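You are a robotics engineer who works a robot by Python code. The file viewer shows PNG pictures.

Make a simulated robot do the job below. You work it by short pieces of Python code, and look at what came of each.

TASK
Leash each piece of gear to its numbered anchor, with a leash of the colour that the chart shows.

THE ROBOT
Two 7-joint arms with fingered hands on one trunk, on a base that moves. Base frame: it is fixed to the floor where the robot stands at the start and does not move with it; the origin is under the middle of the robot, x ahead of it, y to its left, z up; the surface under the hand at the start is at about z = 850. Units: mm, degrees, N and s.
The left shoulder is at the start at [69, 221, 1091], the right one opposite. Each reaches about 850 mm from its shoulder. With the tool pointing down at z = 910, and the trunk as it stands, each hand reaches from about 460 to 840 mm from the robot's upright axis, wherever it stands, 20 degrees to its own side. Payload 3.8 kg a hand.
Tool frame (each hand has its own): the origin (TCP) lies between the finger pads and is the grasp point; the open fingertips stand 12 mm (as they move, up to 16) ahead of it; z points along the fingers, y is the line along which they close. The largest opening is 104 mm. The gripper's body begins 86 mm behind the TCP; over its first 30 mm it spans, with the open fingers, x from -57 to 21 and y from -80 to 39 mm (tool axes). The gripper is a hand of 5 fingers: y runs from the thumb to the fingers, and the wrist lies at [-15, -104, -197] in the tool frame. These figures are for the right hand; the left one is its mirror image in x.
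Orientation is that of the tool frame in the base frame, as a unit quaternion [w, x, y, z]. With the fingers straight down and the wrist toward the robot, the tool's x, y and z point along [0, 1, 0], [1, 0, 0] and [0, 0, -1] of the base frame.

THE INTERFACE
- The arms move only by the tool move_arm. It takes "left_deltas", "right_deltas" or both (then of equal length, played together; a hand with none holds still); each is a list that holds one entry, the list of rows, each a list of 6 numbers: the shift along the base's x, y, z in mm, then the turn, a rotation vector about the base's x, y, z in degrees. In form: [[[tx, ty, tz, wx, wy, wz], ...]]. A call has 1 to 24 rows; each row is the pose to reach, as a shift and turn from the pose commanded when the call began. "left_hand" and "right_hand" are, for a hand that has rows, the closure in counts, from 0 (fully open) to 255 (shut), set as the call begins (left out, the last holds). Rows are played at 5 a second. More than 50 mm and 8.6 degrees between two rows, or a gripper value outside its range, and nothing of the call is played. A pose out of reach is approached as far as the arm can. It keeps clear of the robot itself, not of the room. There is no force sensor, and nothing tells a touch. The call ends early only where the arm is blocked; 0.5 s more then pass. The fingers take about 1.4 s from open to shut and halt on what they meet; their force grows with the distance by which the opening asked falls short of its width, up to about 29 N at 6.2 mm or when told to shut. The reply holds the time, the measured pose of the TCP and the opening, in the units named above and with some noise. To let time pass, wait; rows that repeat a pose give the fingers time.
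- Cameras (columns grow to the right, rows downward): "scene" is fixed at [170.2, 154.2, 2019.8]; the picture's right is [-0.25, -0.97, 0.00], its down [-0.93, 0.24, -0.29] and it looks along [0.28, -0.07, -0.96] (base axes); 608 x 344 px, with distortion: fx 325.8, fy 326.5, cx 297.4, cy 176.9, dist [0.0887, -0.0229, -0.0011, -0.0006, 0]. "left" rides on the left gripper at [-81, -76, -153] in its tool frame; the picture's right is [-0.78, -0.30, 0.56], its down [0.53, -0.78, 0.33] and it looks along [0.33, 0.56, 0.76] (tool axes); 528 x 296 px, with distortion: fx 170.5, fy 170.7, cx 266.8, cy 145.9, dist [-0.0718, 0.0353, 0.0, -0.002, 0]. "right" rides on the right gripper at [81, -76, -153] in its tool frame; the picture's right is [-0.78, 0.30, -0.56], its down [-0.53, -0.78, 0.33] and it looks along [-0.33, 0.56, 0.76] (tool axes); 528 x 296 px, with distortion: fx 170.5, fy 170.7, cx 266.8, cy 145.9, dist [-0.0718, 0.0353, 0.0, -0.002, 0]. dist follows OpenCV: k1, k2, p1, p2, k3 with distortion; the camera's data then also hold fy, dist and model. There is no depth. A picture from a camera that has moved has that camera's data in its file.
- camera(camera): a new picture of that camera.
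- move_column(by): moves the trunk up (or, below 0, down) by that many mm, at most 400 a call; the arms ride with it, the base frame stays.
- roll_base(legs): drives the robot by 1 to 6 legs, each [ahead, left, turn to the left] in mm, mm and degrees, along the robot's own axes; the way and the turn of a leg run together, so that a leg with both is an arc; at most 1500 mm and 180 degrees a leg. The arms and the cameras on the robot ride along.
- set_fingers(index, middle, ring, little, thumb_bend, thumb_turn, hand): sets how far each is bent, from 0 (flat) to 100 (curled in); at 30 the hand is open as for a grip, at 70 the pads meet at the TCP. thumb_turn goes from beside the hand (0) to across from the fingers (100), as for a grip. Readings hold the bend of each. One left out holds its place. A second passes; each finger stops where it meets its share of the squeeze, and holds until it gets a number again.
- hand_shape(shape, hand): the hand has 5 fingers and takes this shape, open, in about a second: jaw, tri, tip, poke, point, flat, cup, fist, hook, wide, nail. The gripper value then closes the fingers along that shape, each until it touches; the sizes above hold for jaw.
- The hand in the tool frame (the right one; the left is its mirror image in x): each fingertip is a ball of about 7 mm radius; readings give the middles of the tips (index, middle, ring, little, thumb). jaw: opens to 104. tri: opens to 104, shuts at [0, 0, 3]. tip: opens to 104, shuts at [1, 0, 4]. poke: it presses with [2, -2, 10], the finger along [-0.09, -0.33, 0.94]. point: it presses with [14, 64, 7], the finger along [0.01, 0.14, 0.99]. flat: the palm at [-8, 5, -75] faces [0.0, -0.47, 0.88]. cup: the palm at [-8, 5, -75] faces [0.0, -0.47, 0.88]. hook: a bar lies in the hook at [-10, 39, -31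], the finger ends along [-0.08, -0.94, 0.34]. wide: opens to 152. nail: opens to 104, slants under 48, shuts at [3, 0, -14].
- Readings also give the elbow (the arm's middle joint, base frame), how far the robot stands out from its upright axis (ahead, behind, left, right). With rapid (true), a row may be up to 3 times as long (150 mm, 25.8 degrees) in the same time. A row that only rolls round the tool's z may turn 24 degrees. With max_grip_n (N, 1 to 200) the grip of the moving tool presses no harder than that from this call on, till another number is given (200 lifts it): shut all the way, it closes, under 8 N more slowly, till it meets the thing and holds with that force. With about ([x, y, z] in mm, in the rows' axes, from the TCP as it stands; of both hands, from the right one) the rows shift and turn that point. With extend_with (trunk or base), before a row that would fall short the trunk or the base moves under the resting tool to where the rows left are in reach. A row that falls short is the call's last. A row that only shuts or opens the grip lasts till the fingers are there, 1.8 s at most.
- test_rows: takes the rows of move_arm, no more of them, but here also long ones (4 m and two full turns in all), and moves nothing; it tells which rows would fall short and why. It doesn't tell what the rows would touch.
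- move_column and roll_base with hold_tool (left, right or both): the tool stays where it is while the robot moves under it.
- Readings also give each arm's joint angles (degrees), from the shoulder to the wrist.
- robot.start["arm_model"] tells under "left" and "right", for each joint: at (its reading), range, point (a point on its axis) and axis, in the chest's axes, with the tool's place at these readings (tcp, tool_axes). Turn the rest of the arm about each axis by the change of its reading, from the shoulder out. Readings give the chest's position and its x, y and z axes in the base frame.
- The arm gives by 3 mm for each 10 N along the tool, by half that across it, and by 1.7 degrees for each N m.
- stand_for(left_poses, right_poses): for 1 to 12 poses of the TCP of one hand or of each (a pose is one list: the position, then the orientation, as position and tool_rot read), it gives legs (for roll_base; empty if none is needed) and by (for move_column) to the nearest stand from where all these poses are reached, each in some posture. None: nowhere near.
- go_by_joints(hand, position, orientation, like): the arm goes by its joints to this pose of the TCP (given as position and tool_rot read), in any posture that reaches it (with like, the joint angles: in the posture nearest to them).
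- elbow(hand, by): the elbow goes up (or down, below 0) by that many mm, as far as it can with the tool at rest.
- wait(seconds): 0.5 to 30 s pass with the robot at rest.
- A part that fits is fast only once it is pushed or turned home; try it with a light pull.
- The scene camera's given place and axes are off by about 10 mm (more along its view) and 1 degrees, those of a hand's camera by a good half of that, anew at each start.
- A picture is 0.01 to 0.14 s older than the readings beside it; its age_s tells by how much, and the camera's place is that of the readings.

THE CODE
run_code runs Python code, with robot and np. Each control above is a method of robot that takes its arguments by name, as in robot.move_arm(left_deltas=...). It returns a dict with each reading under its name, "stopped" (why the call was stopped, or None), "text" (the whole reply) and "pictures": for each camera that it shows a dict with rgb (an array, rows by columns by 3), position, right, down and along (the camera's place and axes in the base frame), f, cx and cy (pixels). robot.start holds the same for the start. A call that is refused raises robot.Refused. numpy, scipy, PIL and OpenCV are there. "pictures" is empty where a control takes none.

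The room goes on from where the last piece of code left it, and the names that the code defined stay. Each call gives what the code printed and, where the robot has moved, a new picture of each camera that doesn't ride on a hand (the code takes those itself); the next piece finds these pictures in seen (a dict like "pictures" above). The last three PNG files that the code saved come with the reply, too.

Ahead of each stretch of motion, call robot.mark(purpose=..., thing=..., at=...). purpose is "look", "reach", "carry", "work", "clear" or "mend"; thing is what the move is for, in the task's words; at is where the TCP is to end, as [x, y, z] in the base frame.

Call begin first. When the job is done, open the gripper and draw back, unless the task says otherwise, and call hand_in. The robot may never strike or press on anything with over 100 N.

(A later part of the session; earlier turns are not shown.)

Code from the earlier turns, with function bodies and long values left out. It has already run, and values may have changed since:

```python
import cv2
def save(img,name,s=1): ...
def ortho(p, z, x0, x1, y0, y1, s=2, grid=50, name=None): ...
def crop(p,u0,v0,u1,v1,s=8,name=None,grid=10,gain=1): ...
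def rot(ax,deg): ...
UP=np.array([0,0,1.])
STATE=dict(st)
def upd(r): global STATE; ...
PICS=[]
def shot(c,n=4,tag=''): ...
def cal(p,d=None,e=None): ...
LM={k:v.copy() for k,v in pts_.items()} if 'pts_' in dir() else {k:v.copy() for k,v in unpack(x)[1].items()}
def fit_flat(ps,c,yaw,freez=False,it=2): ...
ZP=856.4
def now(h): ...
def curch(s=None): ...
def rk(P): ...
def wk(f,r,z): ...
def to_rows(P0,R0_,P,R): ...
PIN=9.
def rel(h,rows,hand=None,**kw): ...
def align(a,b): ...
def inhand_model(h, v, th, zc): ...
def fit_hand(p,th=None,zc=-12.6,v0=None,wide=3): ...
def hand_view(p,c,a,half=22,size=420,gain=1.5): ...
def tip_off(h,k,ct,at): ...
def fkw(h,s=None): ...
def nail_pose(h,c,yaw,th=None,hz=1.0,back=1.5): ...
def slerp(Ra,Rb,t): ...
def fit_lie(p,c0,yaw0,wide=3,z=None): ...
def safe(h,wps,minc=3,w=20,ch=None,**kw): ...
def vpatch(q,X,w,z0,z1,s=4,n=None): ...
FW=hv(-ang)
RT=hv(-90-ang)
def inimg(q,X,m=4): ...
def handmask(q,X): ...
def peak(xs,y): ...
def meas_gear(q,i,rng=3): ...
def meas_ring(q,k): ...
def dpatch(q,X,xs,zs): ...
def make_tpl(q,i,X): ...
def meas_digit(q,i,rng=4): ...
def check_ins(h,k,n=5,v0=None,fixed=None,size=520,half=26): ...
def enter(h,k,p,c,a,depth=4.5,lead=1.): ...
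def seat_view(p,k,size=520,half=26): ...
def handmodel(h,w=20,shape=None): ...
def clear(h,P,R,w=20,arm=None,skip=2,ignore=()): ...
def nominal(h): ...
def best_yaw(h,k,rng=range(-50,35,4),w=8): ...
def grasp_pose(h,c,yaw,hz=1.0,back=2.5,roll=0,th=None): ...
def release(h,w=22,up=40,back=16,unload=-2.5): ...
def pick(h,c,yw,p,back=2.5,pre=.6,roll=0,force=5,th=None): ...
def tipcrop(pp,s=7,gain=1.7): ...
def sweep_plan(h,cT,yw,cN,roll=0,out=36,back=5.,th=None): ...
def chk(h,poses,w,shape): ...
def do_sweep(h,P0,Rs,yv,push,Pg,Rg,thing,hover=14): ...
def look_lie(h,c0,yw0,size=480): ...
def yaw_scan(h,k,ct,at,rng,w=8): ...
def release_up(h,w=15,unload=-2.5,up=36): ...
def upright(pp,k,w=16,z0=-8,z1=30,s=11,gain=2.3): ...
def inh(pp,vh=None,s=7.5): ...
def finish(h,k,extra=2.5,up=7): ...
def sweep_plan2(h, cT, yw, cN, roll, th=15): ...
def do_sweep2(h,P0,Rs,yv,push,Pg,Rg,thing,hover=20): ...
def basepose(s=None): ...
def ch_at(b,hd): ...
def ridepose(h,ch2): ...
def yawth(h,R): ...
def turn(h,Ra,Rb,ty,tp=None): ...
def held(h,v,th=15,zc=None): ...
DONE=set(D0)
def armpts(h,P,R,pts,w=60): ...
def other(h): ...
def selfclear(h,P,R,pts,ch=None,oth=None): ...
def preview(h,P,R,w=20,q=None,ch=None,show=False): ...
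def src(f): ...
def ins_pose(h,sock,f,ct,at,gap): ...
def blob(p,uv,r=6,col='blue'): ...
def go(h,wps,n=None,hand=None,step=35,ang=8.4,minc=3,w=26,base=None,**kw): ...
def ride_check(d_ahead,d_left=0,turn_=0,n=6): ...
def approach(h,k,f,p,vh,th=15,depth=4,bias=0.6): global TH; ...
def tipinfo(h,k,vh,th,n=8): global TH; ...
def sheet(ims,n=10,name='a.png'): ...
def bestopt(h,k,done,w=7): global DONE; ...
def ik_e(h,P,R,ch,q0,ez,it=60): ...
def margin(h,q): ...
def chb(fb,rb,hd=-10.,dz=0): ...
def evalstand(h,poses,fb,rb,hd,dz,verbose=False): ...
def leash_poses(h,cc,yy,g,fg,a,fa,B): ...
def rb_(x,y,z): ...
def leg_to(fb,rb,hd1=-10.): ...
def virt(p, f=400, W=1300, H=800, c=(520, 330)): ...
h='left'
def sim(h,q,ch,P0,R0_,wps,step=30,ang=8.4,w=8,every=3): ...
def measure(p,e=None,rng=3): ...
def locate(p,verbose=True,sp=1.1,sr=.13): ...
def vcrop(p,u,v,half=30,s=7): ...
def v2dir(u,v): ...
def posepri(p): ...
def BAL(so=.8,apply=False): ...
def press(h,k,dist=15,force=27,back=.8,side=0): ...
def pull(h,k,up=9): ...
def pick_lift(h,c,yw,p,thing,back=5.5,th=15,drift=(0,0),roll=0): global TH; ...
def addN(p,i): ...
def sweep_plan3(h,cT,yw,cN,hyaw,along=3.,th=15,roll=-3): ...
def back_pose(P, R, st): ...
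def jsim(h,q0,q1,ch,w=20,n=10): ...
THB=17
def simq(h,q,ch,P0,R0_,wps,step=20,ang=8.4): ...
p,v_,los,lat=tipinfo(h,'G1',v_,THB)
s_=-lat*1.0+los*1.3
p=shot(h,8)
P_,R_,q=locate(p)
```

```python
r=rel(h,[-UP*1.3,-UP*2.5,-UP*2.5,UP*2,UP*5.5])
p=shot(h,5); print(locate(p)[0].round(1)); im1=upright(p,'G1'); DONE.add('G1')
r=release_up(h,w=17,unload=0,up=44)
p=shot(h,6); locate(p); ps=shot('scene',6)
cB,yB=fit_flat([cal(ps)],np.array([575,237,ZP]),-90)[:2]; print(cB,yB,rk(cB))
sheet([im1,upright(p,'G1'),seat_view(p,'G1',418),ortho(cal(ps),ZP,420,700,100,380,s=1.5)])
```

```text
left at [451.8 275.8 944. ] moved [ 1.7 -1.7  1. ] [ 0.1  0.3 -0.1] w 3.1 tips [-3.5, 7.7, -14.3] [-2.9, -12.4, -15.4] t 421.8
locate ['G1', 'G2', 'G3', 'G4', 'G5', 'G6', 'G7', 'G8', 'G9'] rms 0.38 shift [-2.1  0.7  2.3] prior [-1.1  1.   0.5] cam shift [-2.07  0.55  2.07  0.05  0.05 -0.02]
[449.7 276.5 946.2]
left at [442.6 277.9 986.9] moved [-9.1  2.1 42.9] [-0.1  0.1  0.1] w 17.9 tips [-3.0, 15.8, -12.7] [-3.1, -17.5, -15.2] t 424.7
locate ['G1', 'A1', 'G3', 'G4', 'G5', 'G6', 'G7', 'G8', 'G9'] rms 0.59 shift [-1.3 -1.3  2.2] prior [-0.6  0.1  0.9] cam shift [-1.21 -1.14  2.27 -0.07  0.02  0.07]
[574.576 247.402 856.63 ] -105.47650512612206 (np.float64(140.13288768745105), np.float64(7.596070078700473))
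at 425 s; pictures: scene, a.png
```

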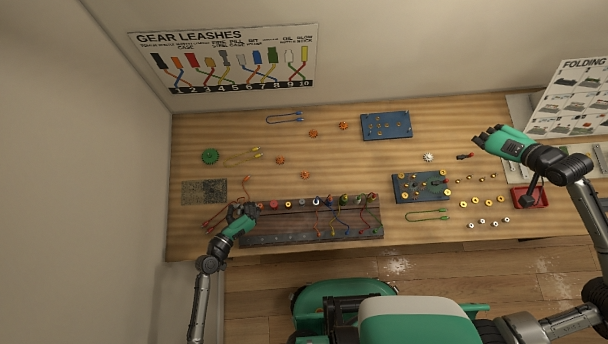

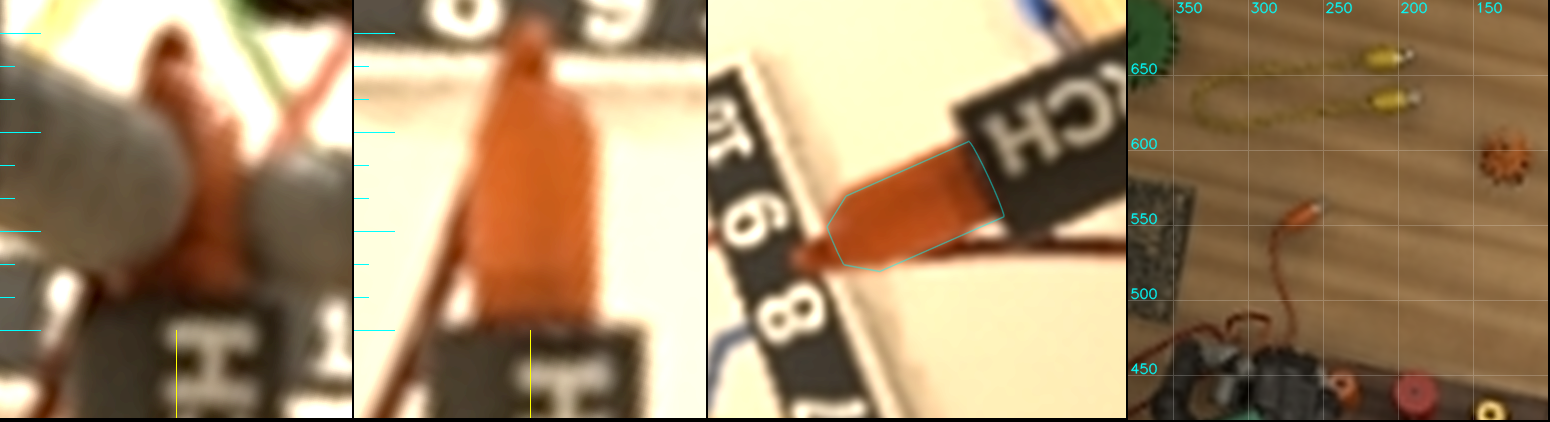

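```python
ps=shot('scene',8); cB,yB=fit_flat([cal(ps)],np.array([556,265,ZP]),-58)[:2]; print(cB,yB,rk(cB))
Pg,Rg=grasp_pose(h,cB,yB,hz=.9,back=5.5); print(clear(h,Pg,Rg,24,ignore=('table',)))
Pb,Rb=now(h)
W3=[(Pb+UP*22+FW*16,turn(h,Rb,Rg,.04,.3)),(wk(70,0,1022),turn(h,Rb,Rg,.3,.72)),(Pg+UP*120,turn(h,Rb,Rg,.85,.95)),(Pg+UP*50,Rg)]
_=sim(h,np.array(STATE['left_joint angles']),curch(),Pb,Rb,W3+[(Pg,Rg)])
```

```text
[553.315 267.163 856.63 ] -55.06843093809467 (np.float64(115.65376665423553), np.float64(-8.002702069938698))
[(-7.3, 'plugG1', 54), (1.6, 'G1', 54), (34.9, 'G2', 54)]
0 [447. 277. 993.] [ 117.  111. -103.  121.  130.  -33. -122.] 0.0 el [-500. -114.] 1067 [(31.6, 'plugG1', 2), (54.2, 'G1', 2)] 322
3 [ 464.  274. 1010.] [108.  98. -85. 112. 116. -51. -84.] 0.0 el [-436. -125.] 1096 [(51.3, 'plugG1', 14), (75.5, 'G1', 14)] 322
6 [ 487.  271. 1017.] [105.  86. -77. 101. 107. -62. -54.] 0.0 el [-377. -121.] 1105 [(64.1, 'plugG1', 15), (86.6, 'G1', 15)] 322
9 [ 509.  268. 1018.] [105.  75. -74.  89. 102. -72. -32.] 0.0 el [-325. -107.] 1108 [(74.8, 'plugG1', 15), (95.2, 'G1', 15)] 322
12 [ 524.  269. 1000.] [101.  77. -74.  93.  91. -65.  -4.] 0.0 el [-331. -109.] 1102 [(63.9, 'plugG1', 15), (80.5, 'G1', 15)] 322
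15 [538. 270. 980.] [ 98.  76. -74.  95.  78. -65.  26.] 0.0 el [-327. -108.] 1097 [(62.8, 'plugG1', 15), (72.5, 'G1', 15)] 322
18 [550. 271. 953.] [ 95.  73. -75.  96.  66. -68.  56.] 0.0 el [-316. -104.] 1090 [(66.1, 'plugG1', 18), (70.5, 'G1', 15)] 322
21 [551. 271. 871.] [ 86.  73. -78. 100.  51. -66.  85.] 0.0 el [-314. -102.] 1070 [(8.2, 'plugG1', 54), (24.9, 'G1', 45)] 322
22 [551. 271. 843.] [ 83.  72. -78.  99.  49. -63.  87.] 0.0 el [-313. -101.] 1062 [(-7.3, 'plugG1', 54), (-0.9, 'table', 15)] 322
at 425 s; pictures: none, as the robot has not moved
```

```python
ps=shot('scene',8); cB,yB=fit_flat([cal(ps)],cB,yB)[:2]; print(cB,yB,rk(cB))
for th in (15,10,6):
    for roll in (0,-4):
        print(th,roll,[clear(h,*grasp_pose(h,cB,yB+dy,hz=.9,back=5.5,th=th,roll=roll),24,ignore=('table',))[0] for dy in (-8,0,8)])
```

```text
[553.747 267.111 856.63 ] -52.08249082419068 (np.float64(116.0877382994428), np.float64(-8.029125303200765))
15 0 [(-5.7, 'plugG1', 54), (-6.7, 'plugG1', 54), (-3.2, 'plugG1', 54)]
15 -4 [(2.6, 'plugG1', 54), (-0.0, 'plugG1', 54), (1.0, 'plugG1', 54)]
10 0 [(0.4, 'plugG1', 54), (2.2, 'plugG1', 54), (4.0, 'plugG1', 45)]
10 -4 [(8.2, 'plugG1', 54), (8.2, 'plugG1', 54), (7.7, 'plugG1', 45)]
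6 0 [(6.2, 'plugG1', 54), (8.5, 'plugG1', 45), (10.3, 'plugG1', 45)]
6 -4 [(13.5, 'plugG1', 54), (14.5, 'plugG1', 45), (13.9, 'plugG1', 45)]
at 425 s; pictures: none, as the robot has not moved
```

```python
THB=8; RO=-2.5
Pg,Rg=grasp_pose(h,cB,yB,hz=.9,back=5.5,th=THB,roll=RO); print(clear(h,Pg,Rg,24,ignore=('table',)))
robot.mark(purpose='reach',thing='free plug of the orange leash',at=Pg.round(0).tolist())
W3=[(Pb+UP*22+FW*16,turn(h,Rb,Rg,.04,.3)),(wk(70,0,1022),turn(h,Rb,Rg,.3,.72)),(Pg+UP*120,turn(h,Rb,Rg,.85,.95)),(Pg+UP*45,Rg)]
r=go(h,W3,hand=200)
p,c,yw,im=look_lie(h,cB,yB); sheet([im,cv2.resize(p['rgb'],None,fx=1.6,fy=1.6)],2)
```

```text
[(9.4, 'plugG1', 54), (13.5, 'G1', 45), (42.2, 'G2', 54)]
preview 21 (32.0, 'plugG1', 45) 20 0.0 [ 91.  67. -78.  95.  54. -77.  81.]
left at [551.  271.8 889.2] err [1.2 0.  1.5] [ 0.1 -0.  -0.1] w 21.4 q [100, 68, -89, 96, 57, -75, 83] elbow [170.9, 422.9, 1089.8] t 429.3
lie [557.2 264.2 856.6] -57.7 was [553.7 267.1 856.6] -52.1
at 429 s; pictures: scene, a.png
```

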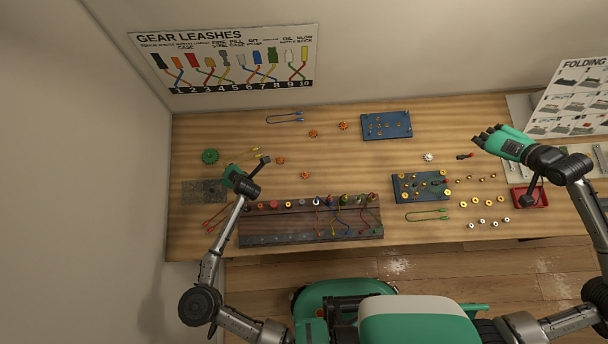

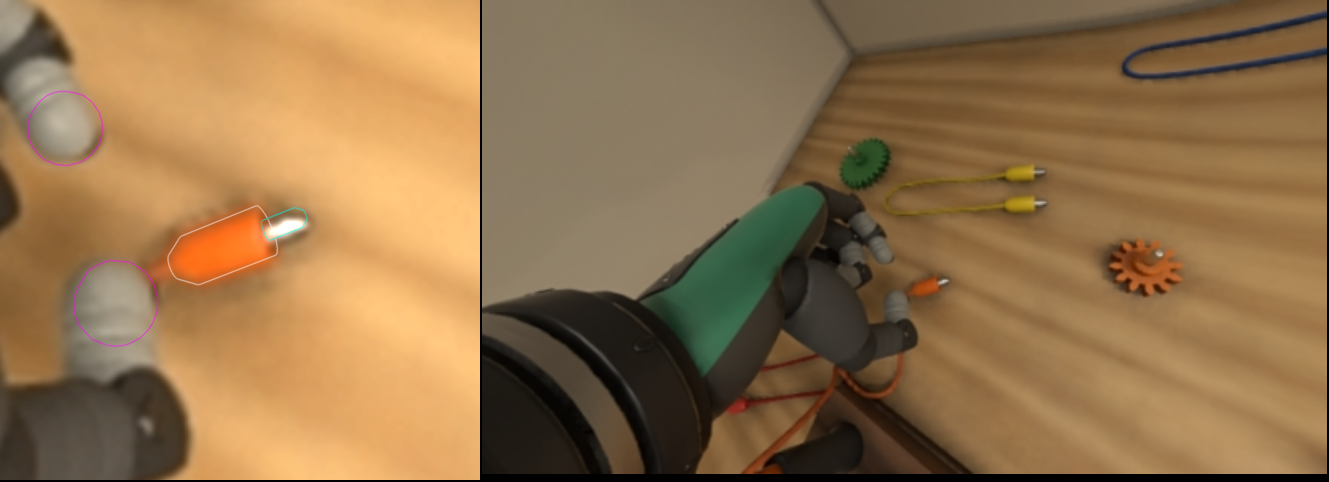

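```python
THB=10
Pg,Rg=grasp_pose(h,c,-59,hz=.9,back=5.5,th=THB,roll=RO); print(clear(h,Pg,Rg,24,ignore=('table',)))
r=go(h,[(Pg+UP*28,Rg),(Pg+UP*15,Rg)],step=12)
p,c,yw,im=look_lie(h,c,-59); sheet([im],1)
```

```text
[(8.5, 'plugG1', 54), (16.0, 'G1', 54), (44.6, 'shelf', 19)]
preview 3 (15.2, 'plugG1', 54) 2 0.0 [ 93.  69. -86.  95.  56. -66.  78.]
left at [553.8 266.9 856.7] err [-0.3 -2.  -1. ] [ 0.3  0.2 -0.1] w 21.4 q [102, 70, -95, 95, 58, -65, 78] elbow [165.2, 426.7, 1083.9] t 431.2
lie [557.1 262.5 856.6] -62.2 was [557.2 264.2 856.6] -59
at 431 s; pictures: scene, a.png
```

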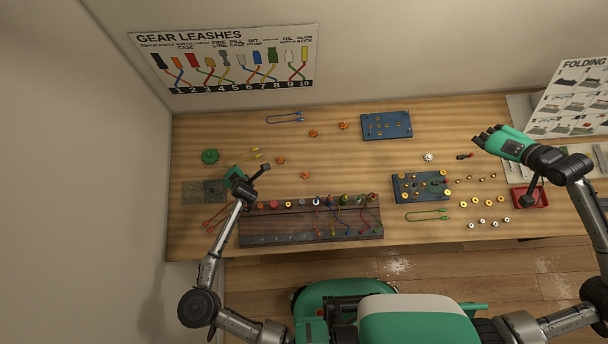

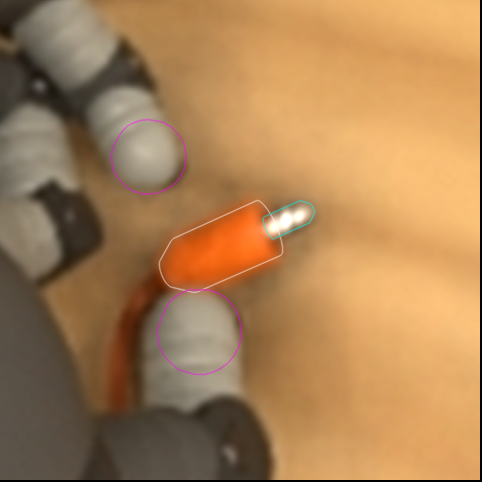

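```python
p,vh=pick_lift(h,c,-61,p,'free plug of the orange leash',back=5.3,th=THB,roll=RO)
```

```text
left at [554.  266.2 843.2] err [-0.3 -0.9  0.5] [ 0.1 -0.   0.2] w 21.8 q [100, 70, -95, 95, 58, -62, 78] t 432.3
["left joints allow a turn about the tool's z of: [120.0, -100.0]"]
left at [553.9 266.2 842.6] moved [-0.1 -0.1 -0.5] [ 0.   0.1 -0. ] w 7.3 tips [-4.2, 8.3, -14.8] [-1.0, -12.6, -15.2] t 433.8
left at [553.6 266.8 885.6] moved [-0.3  0.6 42.9] [-0.1 -0.2  0. ] w 6.3 tips [-4.2, 8.3, -14.8] [-1.0, -12.6, -15.2] t 435.4
in hand [-6.1 -1.4 -5.8] [ -6.2  -1.5 -12.8]
at 435 s; pictures: scene, a.png
```

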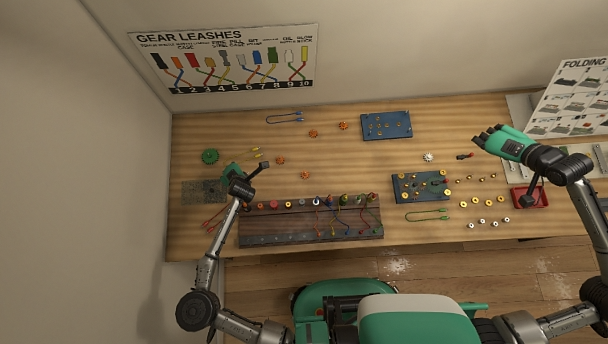

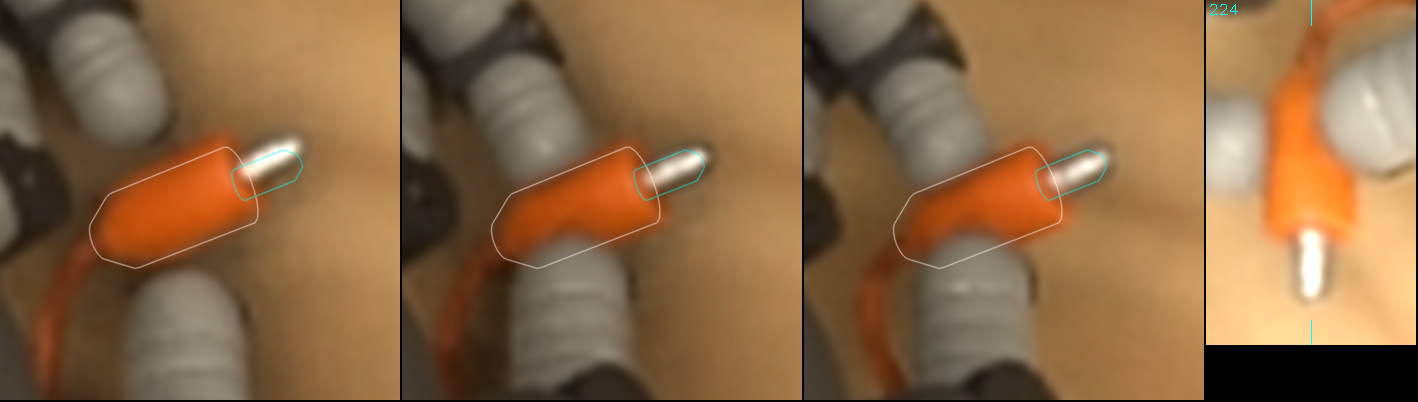

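```python
vh=np.array([-7.3,-1.3,-3]); ct,at=held(h,vh,THB)
P_,R_=now(h); q0_=np.array(STATE['left_joint angles'])
for F in (-14,-4,6):
  Ph,Rh=ins_pose(h,LM['A2'],F,ct,at,PIN+36)
  W=[(P_+[4,-2,38],turn(h,R_,Rh,.08,.02)),(wk(122,8,985),turn(h,R_,Rh,.35,.12)),(wk(115,16,1040),turn(h,R_,Rh,.65,.32)),(wk(108,20,1072),turn(h,R_,Rh,.88,.55)),(wk(100,22,1085),turn(h,R_,Rh,1,.75))]
  for st in ((-590,390,-10.2),(-570,420,-10.2),(-590,350,-10.2)):
    o1=simq(h,q0_,curch(),P_,R_,W); ch2=chb(*st); c1,C1=curch(); Pa=ch2[1]@C1.T@(W[-1][0]-c1)+ch2[0]; Ra=W[-1][1]
    W2=[(wk(-45,32,1058),turn(h,Ra,Rh,1,.6)),(Ph+UP*50+FW*18-RT*4,Rh),(Ph+UP*14+FW*2,Rh),(Ph,Rh)]
    print(F,st,o1,simq(h,np.array(o1[0],float),ch2,Pa,Ra,W2+[(Ph-UP*45,Rh)]),clear(h,Ph-UP*45,Rh,7,ignore=('A2',))[:2])
```

```text
-14 (-590, 390, -10.2) ([89, 83, -58, 94, 130, -55, -108], 34, 100, 0, 1090) ([154, 129, -147, 118, 134, -38, -159], 0, 95, 11, 939) [(3.6, 'rail', 15), (24.1, 'board', 15)]
-14 (-570, 420, -10.2) ([89, 83, -58, 94, 130, -55, -108], 34, 100, 0, 1090) ([152, 134, -142, 116, 134, -46, -159], 5, 125, 0, 929) [(3.6, 'rail', 15), (24.1, 'board', 15)]
-14 (-590, 350, -10.2) ([89, 83, -58, 94, 130, -55, -108], 34, 100, 0, 1090) ([151, 125, -147, 124, 136, -29, -160], 0, 55, 39, 956) [(3.6, 'rail', 15), (24.1, 'board', 15)]
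-4 (-590, 390, -10.2) ([94, 86, -63, 102, 118, -46, -93], 42, 98, 0, 1095) ([149, 131, -147, 125, 125, -25, -151], 0, 95, 8, 940) [(3.6, 'rail', 15), (24.1, 'board', 15)]
-4 (-570, 420, -10.2) ([94, 86, -63, 102, 118, -46, -93], 42, 98, 0, 1095) ([147, 136, -142, 124, 127, -33, -154], 5, 125, 0, 931) [(3.6, 'rail', 15), (24.1, 'board', 15)]
-4 (-590, 350, -10.2) ([94, 86, -63, 102, 118, -46, -93], 42, 98, 0, 1095) ([146, 126, -147, 131, 123, -14, -149], 0, 54, 42, 960) [(3.6, 'rail', 15), (24.1, 'board', 15)]
6 (-590, 390, -10.2) ([98, 88, -68, 109, 101, -42, -72], 35, 97, 0, 1097) ([134, 120, -144, 131, 36, 2, -56], 3, 95, 0, 999) [(3.6, 'rail', 15), (24.1, 'board', 15)]
6 (-570, 420, -10.2) ([98, 88, -68, 109, 101, -42, -72], 35, 97, 0, 1097) ([142, 136, -143, 130, 116, -17, -143], 4, 125, 0, 944) [(3.6, 'rail', 15), (24.1, 'board', 15)]
6 (-590, 350, -10.2) ([98, 88, -68, 109, 101, -42, -72], 35, 97, 0, 1097) ([138, 118, -147, 136, -39, -7, 16], 0, 54, 37, 997) [(3.6, 'rail', 15), (24.1, 'board', 15)]
at 435 s; pictures: none, as the robot has not moved
```

```python
for F in (-8,2):
  Ph,Rh=ins_pose(h,LM['A2'],F,ct,at,PIN+36)
  W=[(P_+[4,-2,38],turn(h,R_,Rh,.08,.02)),(wk(122,8,985),turn(h,R_,Rh,.35,.12)),(wk(115,16,1040),turn(h,R_,Rh,.65,.32)),(wk(108,20,1072),turn(h,R_,Rh,.88,.55)),(wk(100,22,1085),turn(h,R_,Rh,1,.75))]
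  o1=simq(h,q0_,curch(),P_,R_,W)
  for st in ((-590,390,-10.2),(-590,440,-2),(-570,470,3)):
   for ez in (None,990):
    ch2=chb(*st); c1,C1=curch(); T=ch2[1]@C1.T; Pa=T@(W[-1][0]-c1)+ch2[0]; Ra=T@W[-1][1]; qq=np.array(o1[0],float)
    if ez: qq=ik_e(h,Pa,Ra,ch2,qq,ez)[0]
    W2=[(wk(-45,32,1058),turn(h,Ra,Rh,1,.6)),(Ph+UP*50+FW*18-RT*4,Rh),(Ph+UP*14+FW*2,Rh),(Ph,Rh)]
    print(F,st,ez,np.round(rk(Pa)),qq.round(),simq(h,qq,ch2,Pa,Ra,W2+[(Ph-UP*45,Rh)]))
```

```text
-8 (-590, 390, -10.2) None [ 1. 24.] [  92.   85.  -61.   99.  124.  -49. -100.] ([151, 131, -147, 123, 129, -30, -155], 0, 95, 8, 937)
-8 (-590, 390, -10.2) 990 [ 1. 24.] [ 47.  61.   3.  99.  96. -71. -91.] ([-6, 19, 34, 123, 95, -60, -138], 18, 130, 0, 824)
-8 (-590, 440, -2) None [-57.  -7.] [  92.   85.  -61.   99.  124.  -49. -100.] ([156, 110, -147, 113, 161, -29, -172], 0, 137, 108, 1005)
-8 (-590, 440, -2) 990 [-57.  -7.] [ 47.  61.   3.  99.  96. -71. -91.] ([6, 25, 26, 111, 97, -63, -141], 29, 169, 0, 829)
-8 (-570, 470, 3) None [-78. -21.] [  92.   85.  -61.   99.  124.  -49. -100.] ([160, 105, -147, 111, 164, -33, -172], 0, 165, 150, 1023)
-8 (-570, 470, 3) 990 [-78. -21.] [ 47.  61.   3.  99.  96. -71. -91.] ([11, 26, 22, 107, 99, -67, -143], 29, 191, 0, 831)
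2 (-590, 390, -10.2) None [ 1. 24.] [ 96.  87. -66. 106. 108. -43. -81.] ([146, 130, -147, 129, 117, -15, -143], 0, 95, 11, 950)
2 (-590, 390, -10.2) 990 [ 1. 24.] [ 43.  62.   4. 106.  85. -66. -77.] ([-13, 22, 31, 129, 87, -44, -130], 11, 126, 0, 838)
2 (-590, 440, -2) None [-57.  -7.] [ 96.  87. -66. 106. 108. -43. -81.] ([154, 114, -147, 120, 150, -15, -169], 0, 137, 105, 989)
2 (-590, 440, -2) 990 [-57.  -7.] [ 43.  62.   4. 106.  85. -66. -77.] ([-1, 28, 23, 118, 91, -47, -133], 22, 166, 0, 838)
2 (-570, 470, 3) None [-78. -21.] [ 96.  87. -66. 106. 108. -43. -81.] ([158, 110, -147, 118, 160, -19, -172], 0, 165, 140, 1004)
2 (-570, 470, 3) 990 [-78. -21.] [ 43.  62.   4. 106.  85. -66. -77.] ([4, 29, 20, 114, 94, -52, -136], 26, 189, 0, 836)
at 435 s; pictures: none, as the robot has not moved
```

```python
F=-6
Ph,Rh=ins_pose(h,LM['A2'],F,ct,at,PIN+36)
W=[(P_+[4,-2,38],turn(h,R_,Rh,.08,.02)),(wk(122,8,985),turn(h,R_,Rh,.35,.12)),(wk(115,16,1040),turn(h,R_,Rh,.65,.32)),(wk(108,20,1072),turn(h,R_,Rh,.88,.55)),(wk(100,22,1085),turn(h,R_,Rh,1,.75))]
robot.mark(purpose='carry',thing='orange leash plug to anchor 2',at=Ph.round(0).tolist())
r=go(h,W,step=30,ang=8.4,w=7)
rc=ride_check(-100,0,0,3); print(rc); assert min(x[0] for o in rc for x in o)>25
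r=upd(robot.roll_base(legs=[[-100,0,0]])); print(r['robot x, y, heading'],rk(basepose()[0]))
by=1015-STATE['left_elbow'][2]
if by<-20: r=upd(robot.elbow(hand=h,by=float(round(by)))); print(r['left_elbow'],r['left_joint angles'])
p=shot(h,5); locate(p); print(fit_hand(p,th=THB,v0=vh)[2])
Pa,Ra=now(h); W2=[(wk(-45,32,1058),turn(h,Ra,Rh,1,.6)),(Ph+UP*50+FW*18-RT*4,Rh),(Ph+UP*14+FW*2,Rh),(Ph,Rh)]
print(simq(h,np.array(STATE['left_joint angles']),curch(),Pa,Ra,W2+[(Ph-UP*45,Rh)]))
save(p['rgb'],'b.png',2)
```

```text
preview 18 (57.4, 'plugG1', 54) 0 0.0 [ 90.  86. -60. 101. 121. -48. -96.]
left at [ 533.   240.3 1086.1] err [ 0.5 -0.2  1.1] [ 0.2 -0.1  0. ] w 5.8 q [101, 86, -72, 100, 122, -47, -98] elbow [89.5, 463.6, 1104.6] t 439.5
[[(217.1, 'gearbox', 0), (98.7, 'side', 100)], [(217.1, 'gearbox', 0), (98.9, 'side', 100)], [(217.1, 'gearbox', 0), (99.1, 'side', 100)]]
[-216.4, 0.2, -9.8] (np.float64(-594.2108354163003), np.float64(391.681497711888))
[28.2, 459.4, 1019.5] [45.7, 67.6, -1.4, 100.1, 99.9, -64.5, -89.4]
locate ['A2', 'G5', 'G6', 'G7', 'G8'] rms 0.35 shift [-1.8  0.6  2.5] prior [-1.   0.8  0.8] cam shift [-1.91  0.39  2.21  0.08  0.08  0.13]
[-8.576 -2.921 -2.73 ]
([-8, 21, 33, 123, 95, -55, -138], 17, 114, 0, 833)
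at 444 s; pictures: scene, b.png
```

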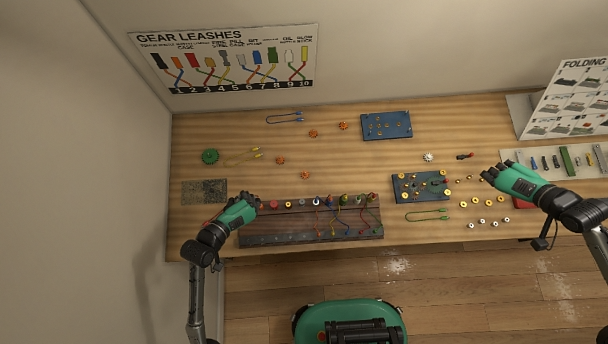

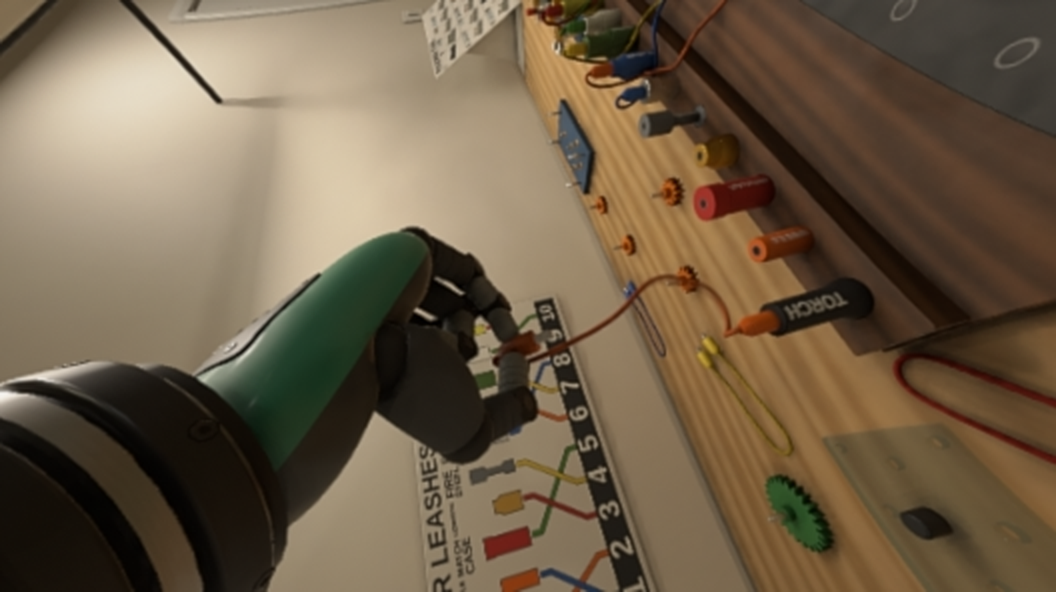

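```python
vh=np.array([-8.5,-2.8,-2.7]); ct,at=held(h,vh,THB); Ph,Rh=ins_pose(h,LM['A2'],F,ct,at,PIN+36)
W2=[(wk(-55,4,1078),turn(h,Ra,Rh,1,.5)),(wk(-98,14,1025),Rh),(Ph+UP*22-RT*8,Rh),(Ph,Rh)]
r=go(h,W2,step=20,ang=6,w=7)
TH=THB
p,c_,a_,v_,im=check_ins(h,'A2',v0=vh,size=500,half=34)
sheet([im,cv2.resize(p['rgb'],None,fx=1.7,fy=1.7,interpolation=cv2.INTER_CUBIC),inh(p)],3,'d.png')
```

```text
preview 11 (49.1, 'rail', 15) 10 0.0 [  -5.   23.   36.  127.   92.  -59. -129.]
left at [333.  251.9 941.5] err [0.1 1.9 0.3] [-0.  -0.  -0.1] w 5.7 q [-6, 24, 36, 127, 93, -58, -129] elbow [-137.9, 349.5, 839.3] t 447.2
locate ['G1', 'G2', 'G3', 'G4', 'N4', 'G5', 'N5', 'G6', 'G7', 'G8', 'G9', 'G10'] rms 0.41 shift [-1.6 -0.3  2.7] prior [-1.1  0.4  1. ] cam shift [-1.31  0.01  2.38 -0.08  0.18  0.13]
A2 fit [-8.4 -2.9 -4.3] tip-sock: depth -4.7 left 1.0 up 38.4 lean depth -0.6 left 1.3
at 447 s; pictures: scene, d.png
```

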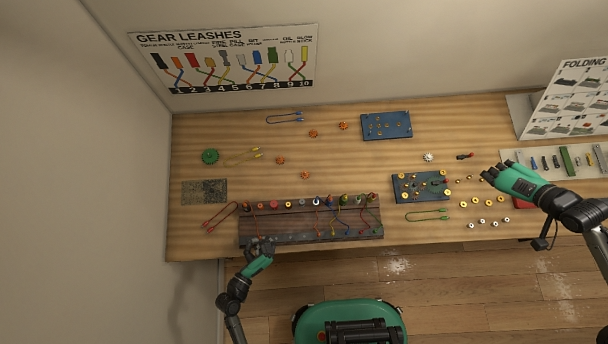

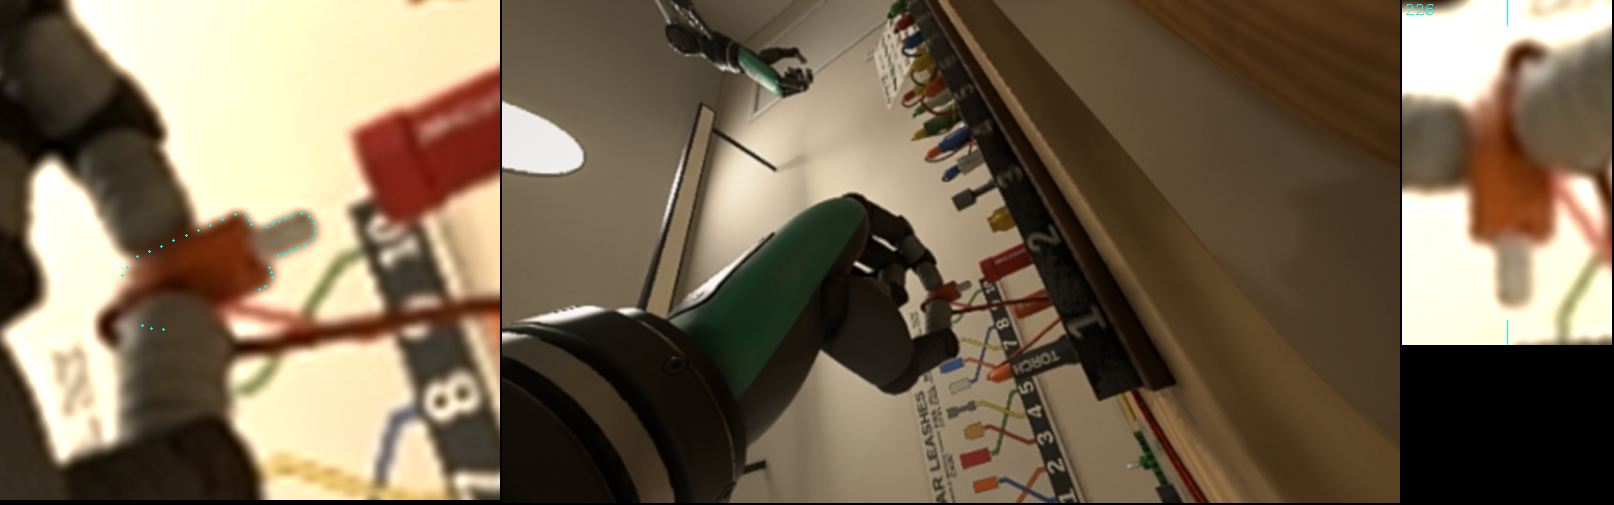

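```python
ims=[addN(p,i) for i in (1,2,3)]; sheet(ims,10,'d.png')
vh=.5*(vh+v_)
p,vh,ok=approach(h,'A2',F,p,vh,th=THB,bias=.1); print(ok,STATE['left_elbow'],STATE['left_joint angles'])
```

```text
left at [333.9 249.4 907.6] err [ 0.9 -0.6 -2. ] [ 0.2 -0.1  0.5] w 5.7 q [-7, 20, 34, 125, 93, -57, -135] t 448.4
["left joints allow a turn about the tool's z of: [180.0, -60.0]"]
locate ['G1', 'N1', 'G2', 'N2', 'G3', 'N3', 'N4', 'G5', 'N5', 'G7', 'G8', 'G9', 'G10'] rms 0.30 shift [-1.3  0.7  2.2] prior [-0.5  0.6  0.4] cam shift [-1.12  0.77  1.89 -0.02  0.12  0.05]
A2 fit [-8.1 -2.8 -6.3] tip-sock: depth -2.9 left 0.6 up 4.2 lean depth -1.2 left 2.7
fit change 0.9 held [ -7.3  -1.9 -10.9] offset [-0.5  0.7  4.7]
left at [333.1 248.9 900.2] moved [-0.7 -0.4 -7.5] [ 0.   0.1 -0. ] w 5.8 tips [-3.7, 9.6, -12.3] [-1.3, -11.6, -14.8] t 449.5
locate ['G1', 'N1', 'N2', 'N3', 'N4', 'N5', 'G7', 'G8', 'G9', 'G10'] rms 0.22 shift [-0.5  0.1  2.8] prior [-0.2  0.8  0.7] cam shift [-0.3   0.28  2.59 -0.06  0.12  0.07]
[332.6 249.  903. ]
True [-151.4, 332.0, 830.1] [-7.6, 19.8, 33.6, 124.1, 93.4, -56.5, -136.4]
at 450 s; pictures: scene, d.png, a.png
```

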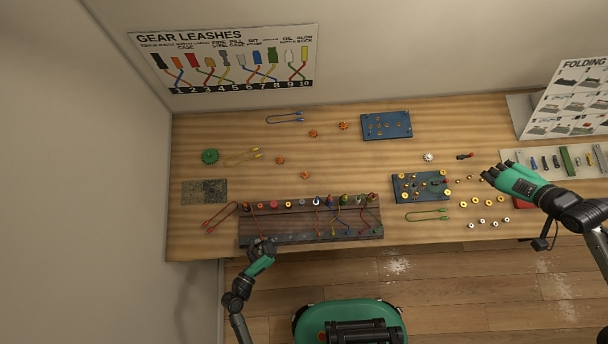

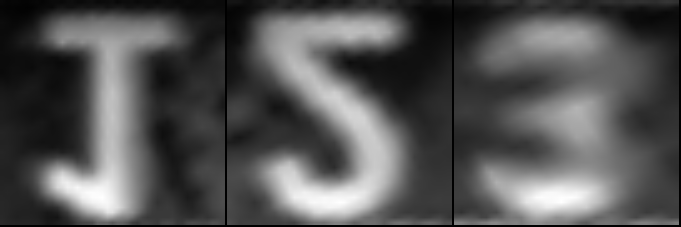

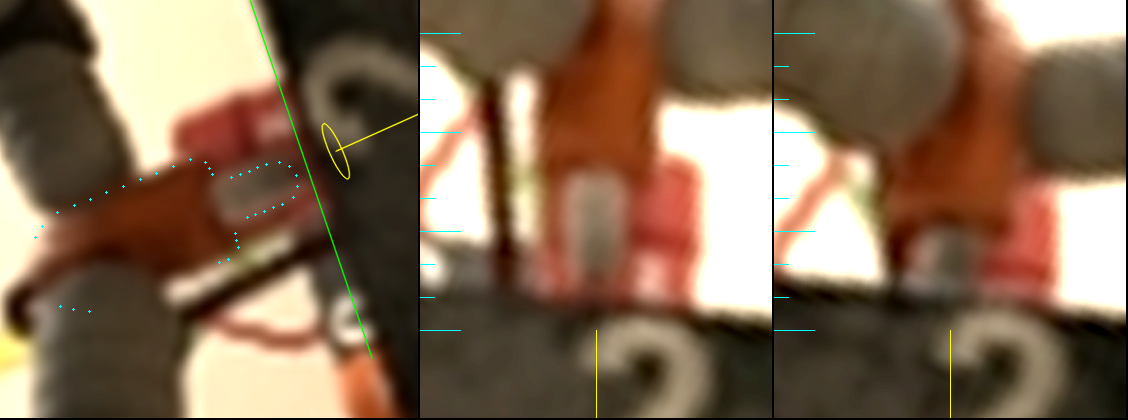

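```python
q=p['loc'][2]; los=(LM['A2']-q['position'])*[1,1,0]; los/=np.linalg.norm(los); lat=np.cross(UP,los)
s_=los*1.4+lat*.3
r=rel(h,[UP*2+s_*.1,UP*3.2+s_*.6,UP*2.2+s_,UP*.6+s_,s_-UP*.8])
p=shot(h,8); print(locate(p)[0].round(1))
sheet([inh(PICS[-3]),inh(PICS[-2]),inh(p),upright(PICS[-2],'A2',w=14,z0=-6,z1=26,s=16,gain=2.6),upright(p,'A2',w=14,z0=-6,z1=26,s=16,gain=2.6)],10)
```

```text
left at [334.7 247.7 899. ] moved [ 1.6 -1.2 -1.1] [ 0. -0.  0.] w 5.5 tips [-3.6, 8.5, -13.5] [-2.3, -12.3, -14.3] t 450.9
locate ['G1', 'N1', 'N2', 'N3', 'N4', 'N5', 'G6', 'G7', 'G8', 'G9', 'G10'] rms 0.35 shift [-0.9  0.4  2.8] prior [-0.8  1.1  1.1] cam shift [-0.64  0.9   2.77 -0.14  0.08  0.03]
[333.8 248.2 901.8]
at 451 s; pictures: scene, a.png
```

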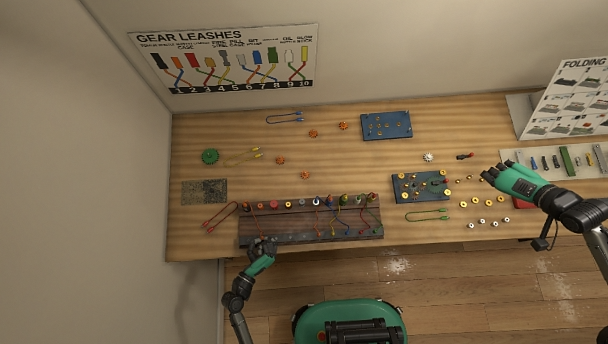

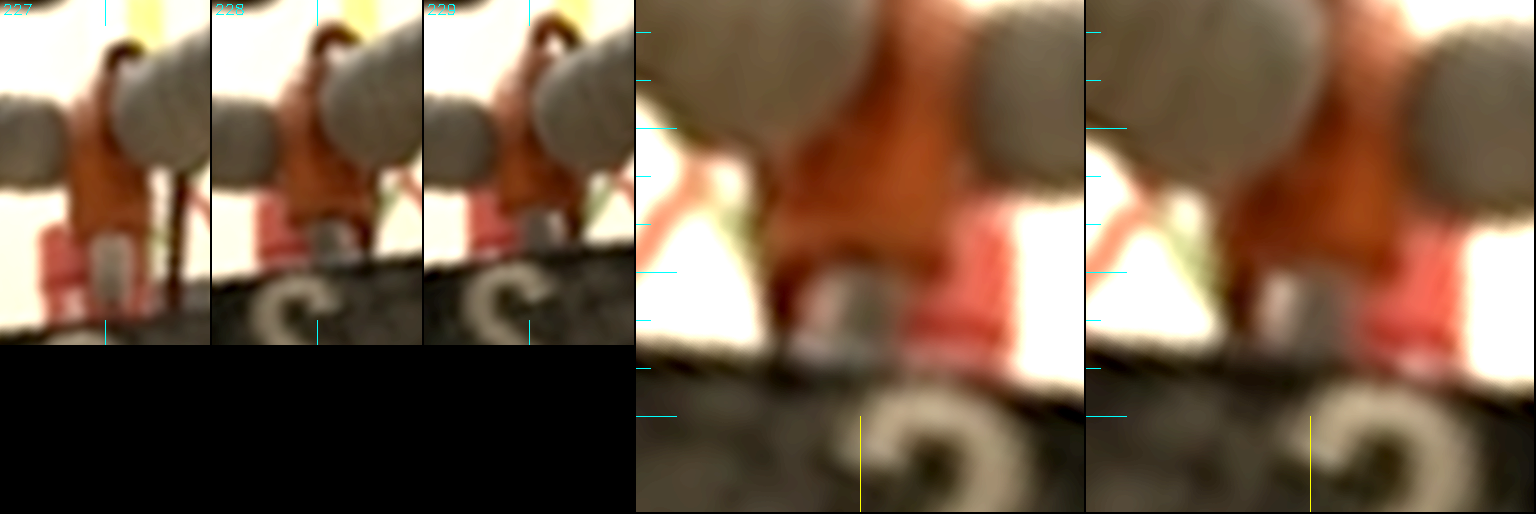

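```python
s_=lat*1.0-los*.8
r=rel(h,[[0,0,0],s_*.5-UP*1.5,s_-UP*3.5,s_-UP*5.5],max_grip_n=29)
p=shot(h,8); print(locate(p)[0].round(1))
sheet([inh(PICS[-2]),inh(p),upright(p,'A2',w=14,z0=-6,z1=30,s=15,gain=2.6)],10)
```

```text
left at [333.4 248.5 896.9] moved [-1.3  0.8 -2.1] [ 0.  -0.3 -0. ] w 3.5 tips [-4.2, 7.8, -12.9] [-0.6, -11.0, -14.9] t 451.9
locate ['G1', 'N1', 'N2', 'N3', 'N4', 'N5', 'G7', 'G8', 'G10'] rms 0.24 shift [0.  0.8 3.6] prior [-0.1  1.1  1.2] cam shift [ 0.4   1.14  3.25 -0.09  0.17  0.07]
[333.5 249.3 900.5]
at 452 s; pictures: scene, a.png
```

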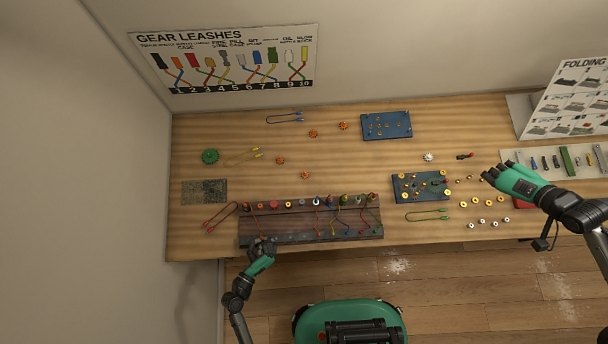

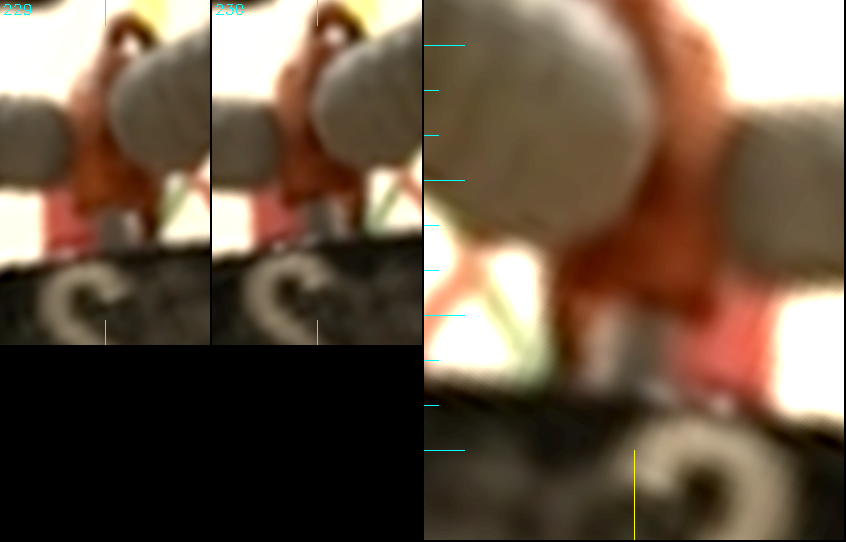

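```python
P_,R_,q=p['loc']; los=(LM['A2']-q['position'])*[1,1,0]; los/=np.linalg.norm(los); lat=np.cross(UP,los)
tip=LM['A2']+los*3.0+lat*.0
cmd=P_-UP*5.0
Rr=rot(lat,7)@rot(los,-4.5)     # top away from the camera, top to the left
print(Rr@UP@los,Rr@UP@lat)
Rn=Rr@R_; Pn=LM['A2']+UP*4.5+Rr@(P_-tip); print(Pn-P_,yawth(h,Rn),clear(h,Pn-UP*14,Rn,5,ignore=('A2',)))
robot.mark(purpose='mend',thing='orange leash plug at anchor 2',at=Pn.round(0).tolist())
Ps=np.array([P_-UP*1.5,P_+UP*2.5,(P_+UP*4+Pn)/2,Pn]); Rs=slerp(R_,Rn,[0,0.05,.55,1])
r=rel(h,to_rows(cmd,R_,Ps,Rs),max_grip_n=20)
p=shot(h,12); print(locate(p)[0].round(1),Pn.round(1))
sheet([inh(PICS[-2]),inh(p),upright(p,'A2',w=14,z0=-4,z1=34,s=16,gain=2.6),crop(p,245,150,295,195,13,gain=2.4)],10)
```

```text
0.12149366089126658 0.07845909572784494
[0.092 1.675 2.915] (np.float64(-185.05314257784124), np.float64(-72.11098459750022)) [(-1.0, 'rail', 15), (19.5, 'board', 15), (29.5, 'table', 15)]
left at [335.1 250.7 899.6] moved [1.7 2.1 2.7] [-0.2  8.5  0.1] w 3.1 tips [-4.6, 8.4, -14.1] [-2.1, -11.4, -15.0] t 453.8
locate ['G1', 'N1', 'N2', 'N3', 'G4', 'N4', 'N5', 'G6', 'N6', 'G7', 'G8', 'G9', 'G10'] rms 0.28 shift [-0.6  1.   2.8] prior [-0.7  0.8  0.5] cam shift [-0.56  0.89  2.41  0.04  0.11  0.11]
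[334.5 251.6 902.4] [333.6 251.  903.4]
at 454 s; pictures: scene, a.png
```

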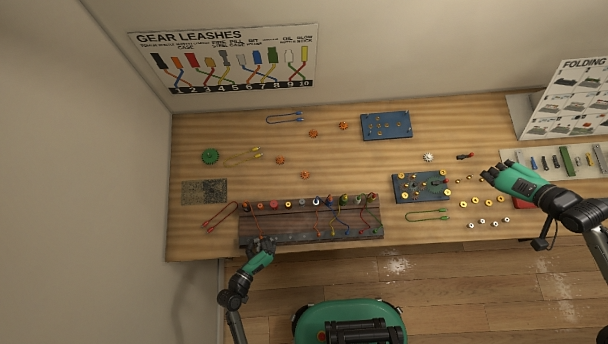

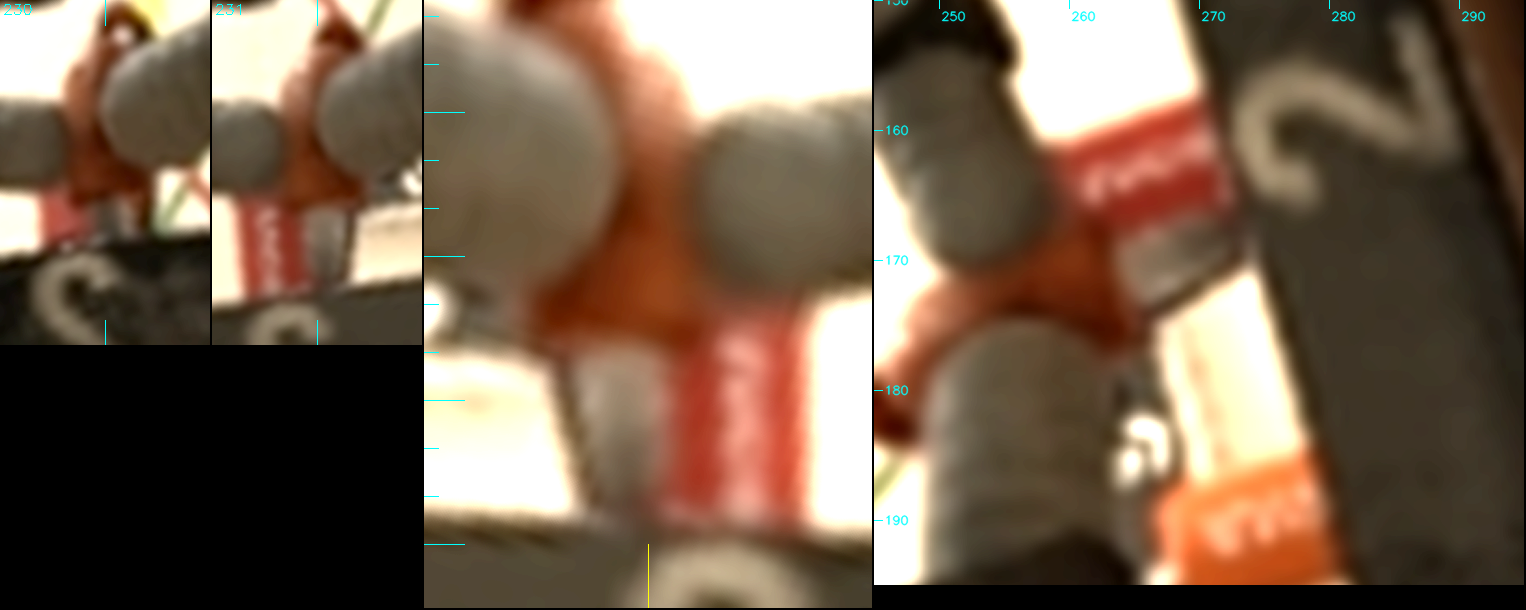

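```python
P_,R_,q=p['loc']; los=(LM['A2']-q['position'])*[1,1,0]; los/=np.linalg.norm(los); lat=np.cross(UP,los)
robot.mark(purpose='work',thing='leash plug into anchor 2',at=[333,249,891])
s_=-lat*1.7
r=rel(h,[s_+los*.3,s_+los*.3-UP*1.8,s_+los*.1-UP*3.4,s_-los*.3-UP*4.8,s_-los*.4-UP*6.8])
p=shot(h,10); print(locate(p)[0].round(1))
sheet([inh(PICS[-2]),inh(p),upright(p,'A2',w=14,z0=-4,z1=34,s=16,gain=2.6)],10)
```

```text
left at [333.7 249.2 895. ] moved [-1.4 -1.5 -4.7] [ 0.  -0.2  0.1] w 2.8 tips [-3.6, 8.6, -12.6] [-2.1, -11.8, -14.3] t 455.1
locate ['G1', 'N1', 'N2', 'N3', 'N4', 'N5', 'G6', 'N6', 'G7', 'G8', 'G9', 'G10'] rms 0.32 shift [-0.   1.5  2.3] prior [-0.2  1.7  0.6] cam shift [ 0.17  1.74  2.24 -0.09  0.07  0.09]
[333.7 250.7 897.3]
at 455 s; pictures: scene, a.png
```

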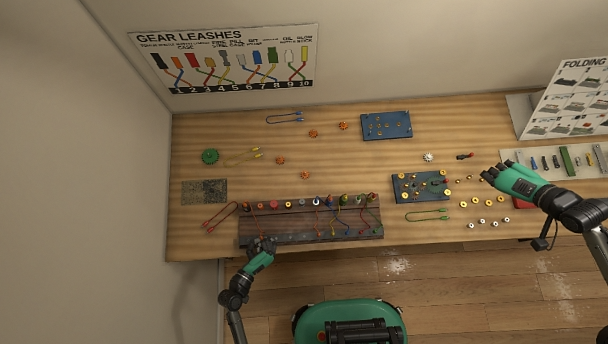

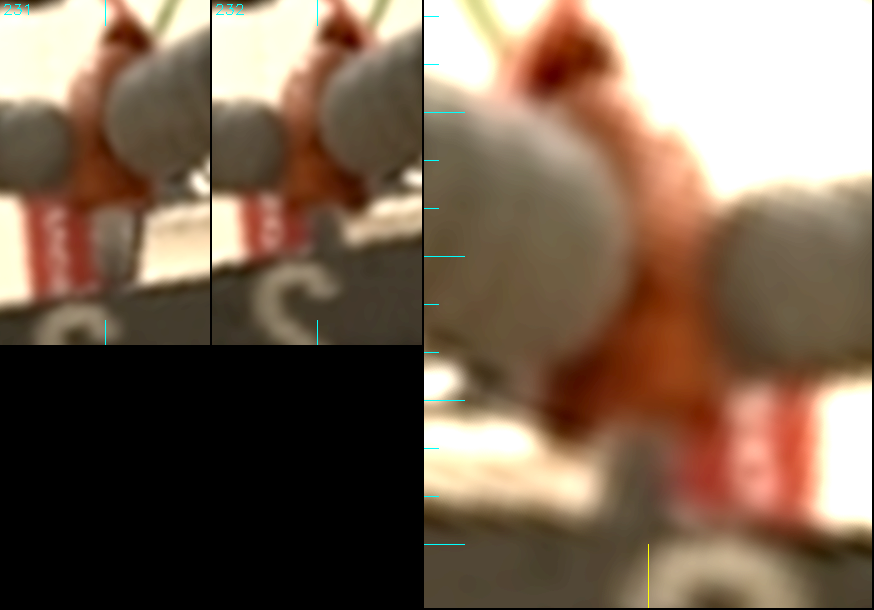

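```python
P_,R_,q=p['loc']
r=rel(h,[-UP*2,-UP*4,-UP*4,-UP*1.2,UP*.3])
p=shot(h,8); P_,R_,q=locate(p); print(P_.round(1)); im1=upright(p,'A2')
sheet([im1,inh(p)])
```

```text
left at [334.2 249.4 893.5] moved [ 0.5  0.1 -1.4] [ 0.1  0.1 -0. ] w 2.9 tips [-3.6, 8.6, -12.6] [-2.1, -11.8, -14.3] t 456.2
locate ['N1', 'N2', 'N3', 'N4', 'N5', 'G6', 'N6', 'G7', 'G8', 'G9'] rms 0.24 shift [-0.8  1.   1.4] prior [-1.   1.2  0.5] cam shift [-0.54  1.3   1.16 -0.1   0.14  0.17]
[333.4 250.3 894.9]
at 456 s; pictures: scene, a.png
```

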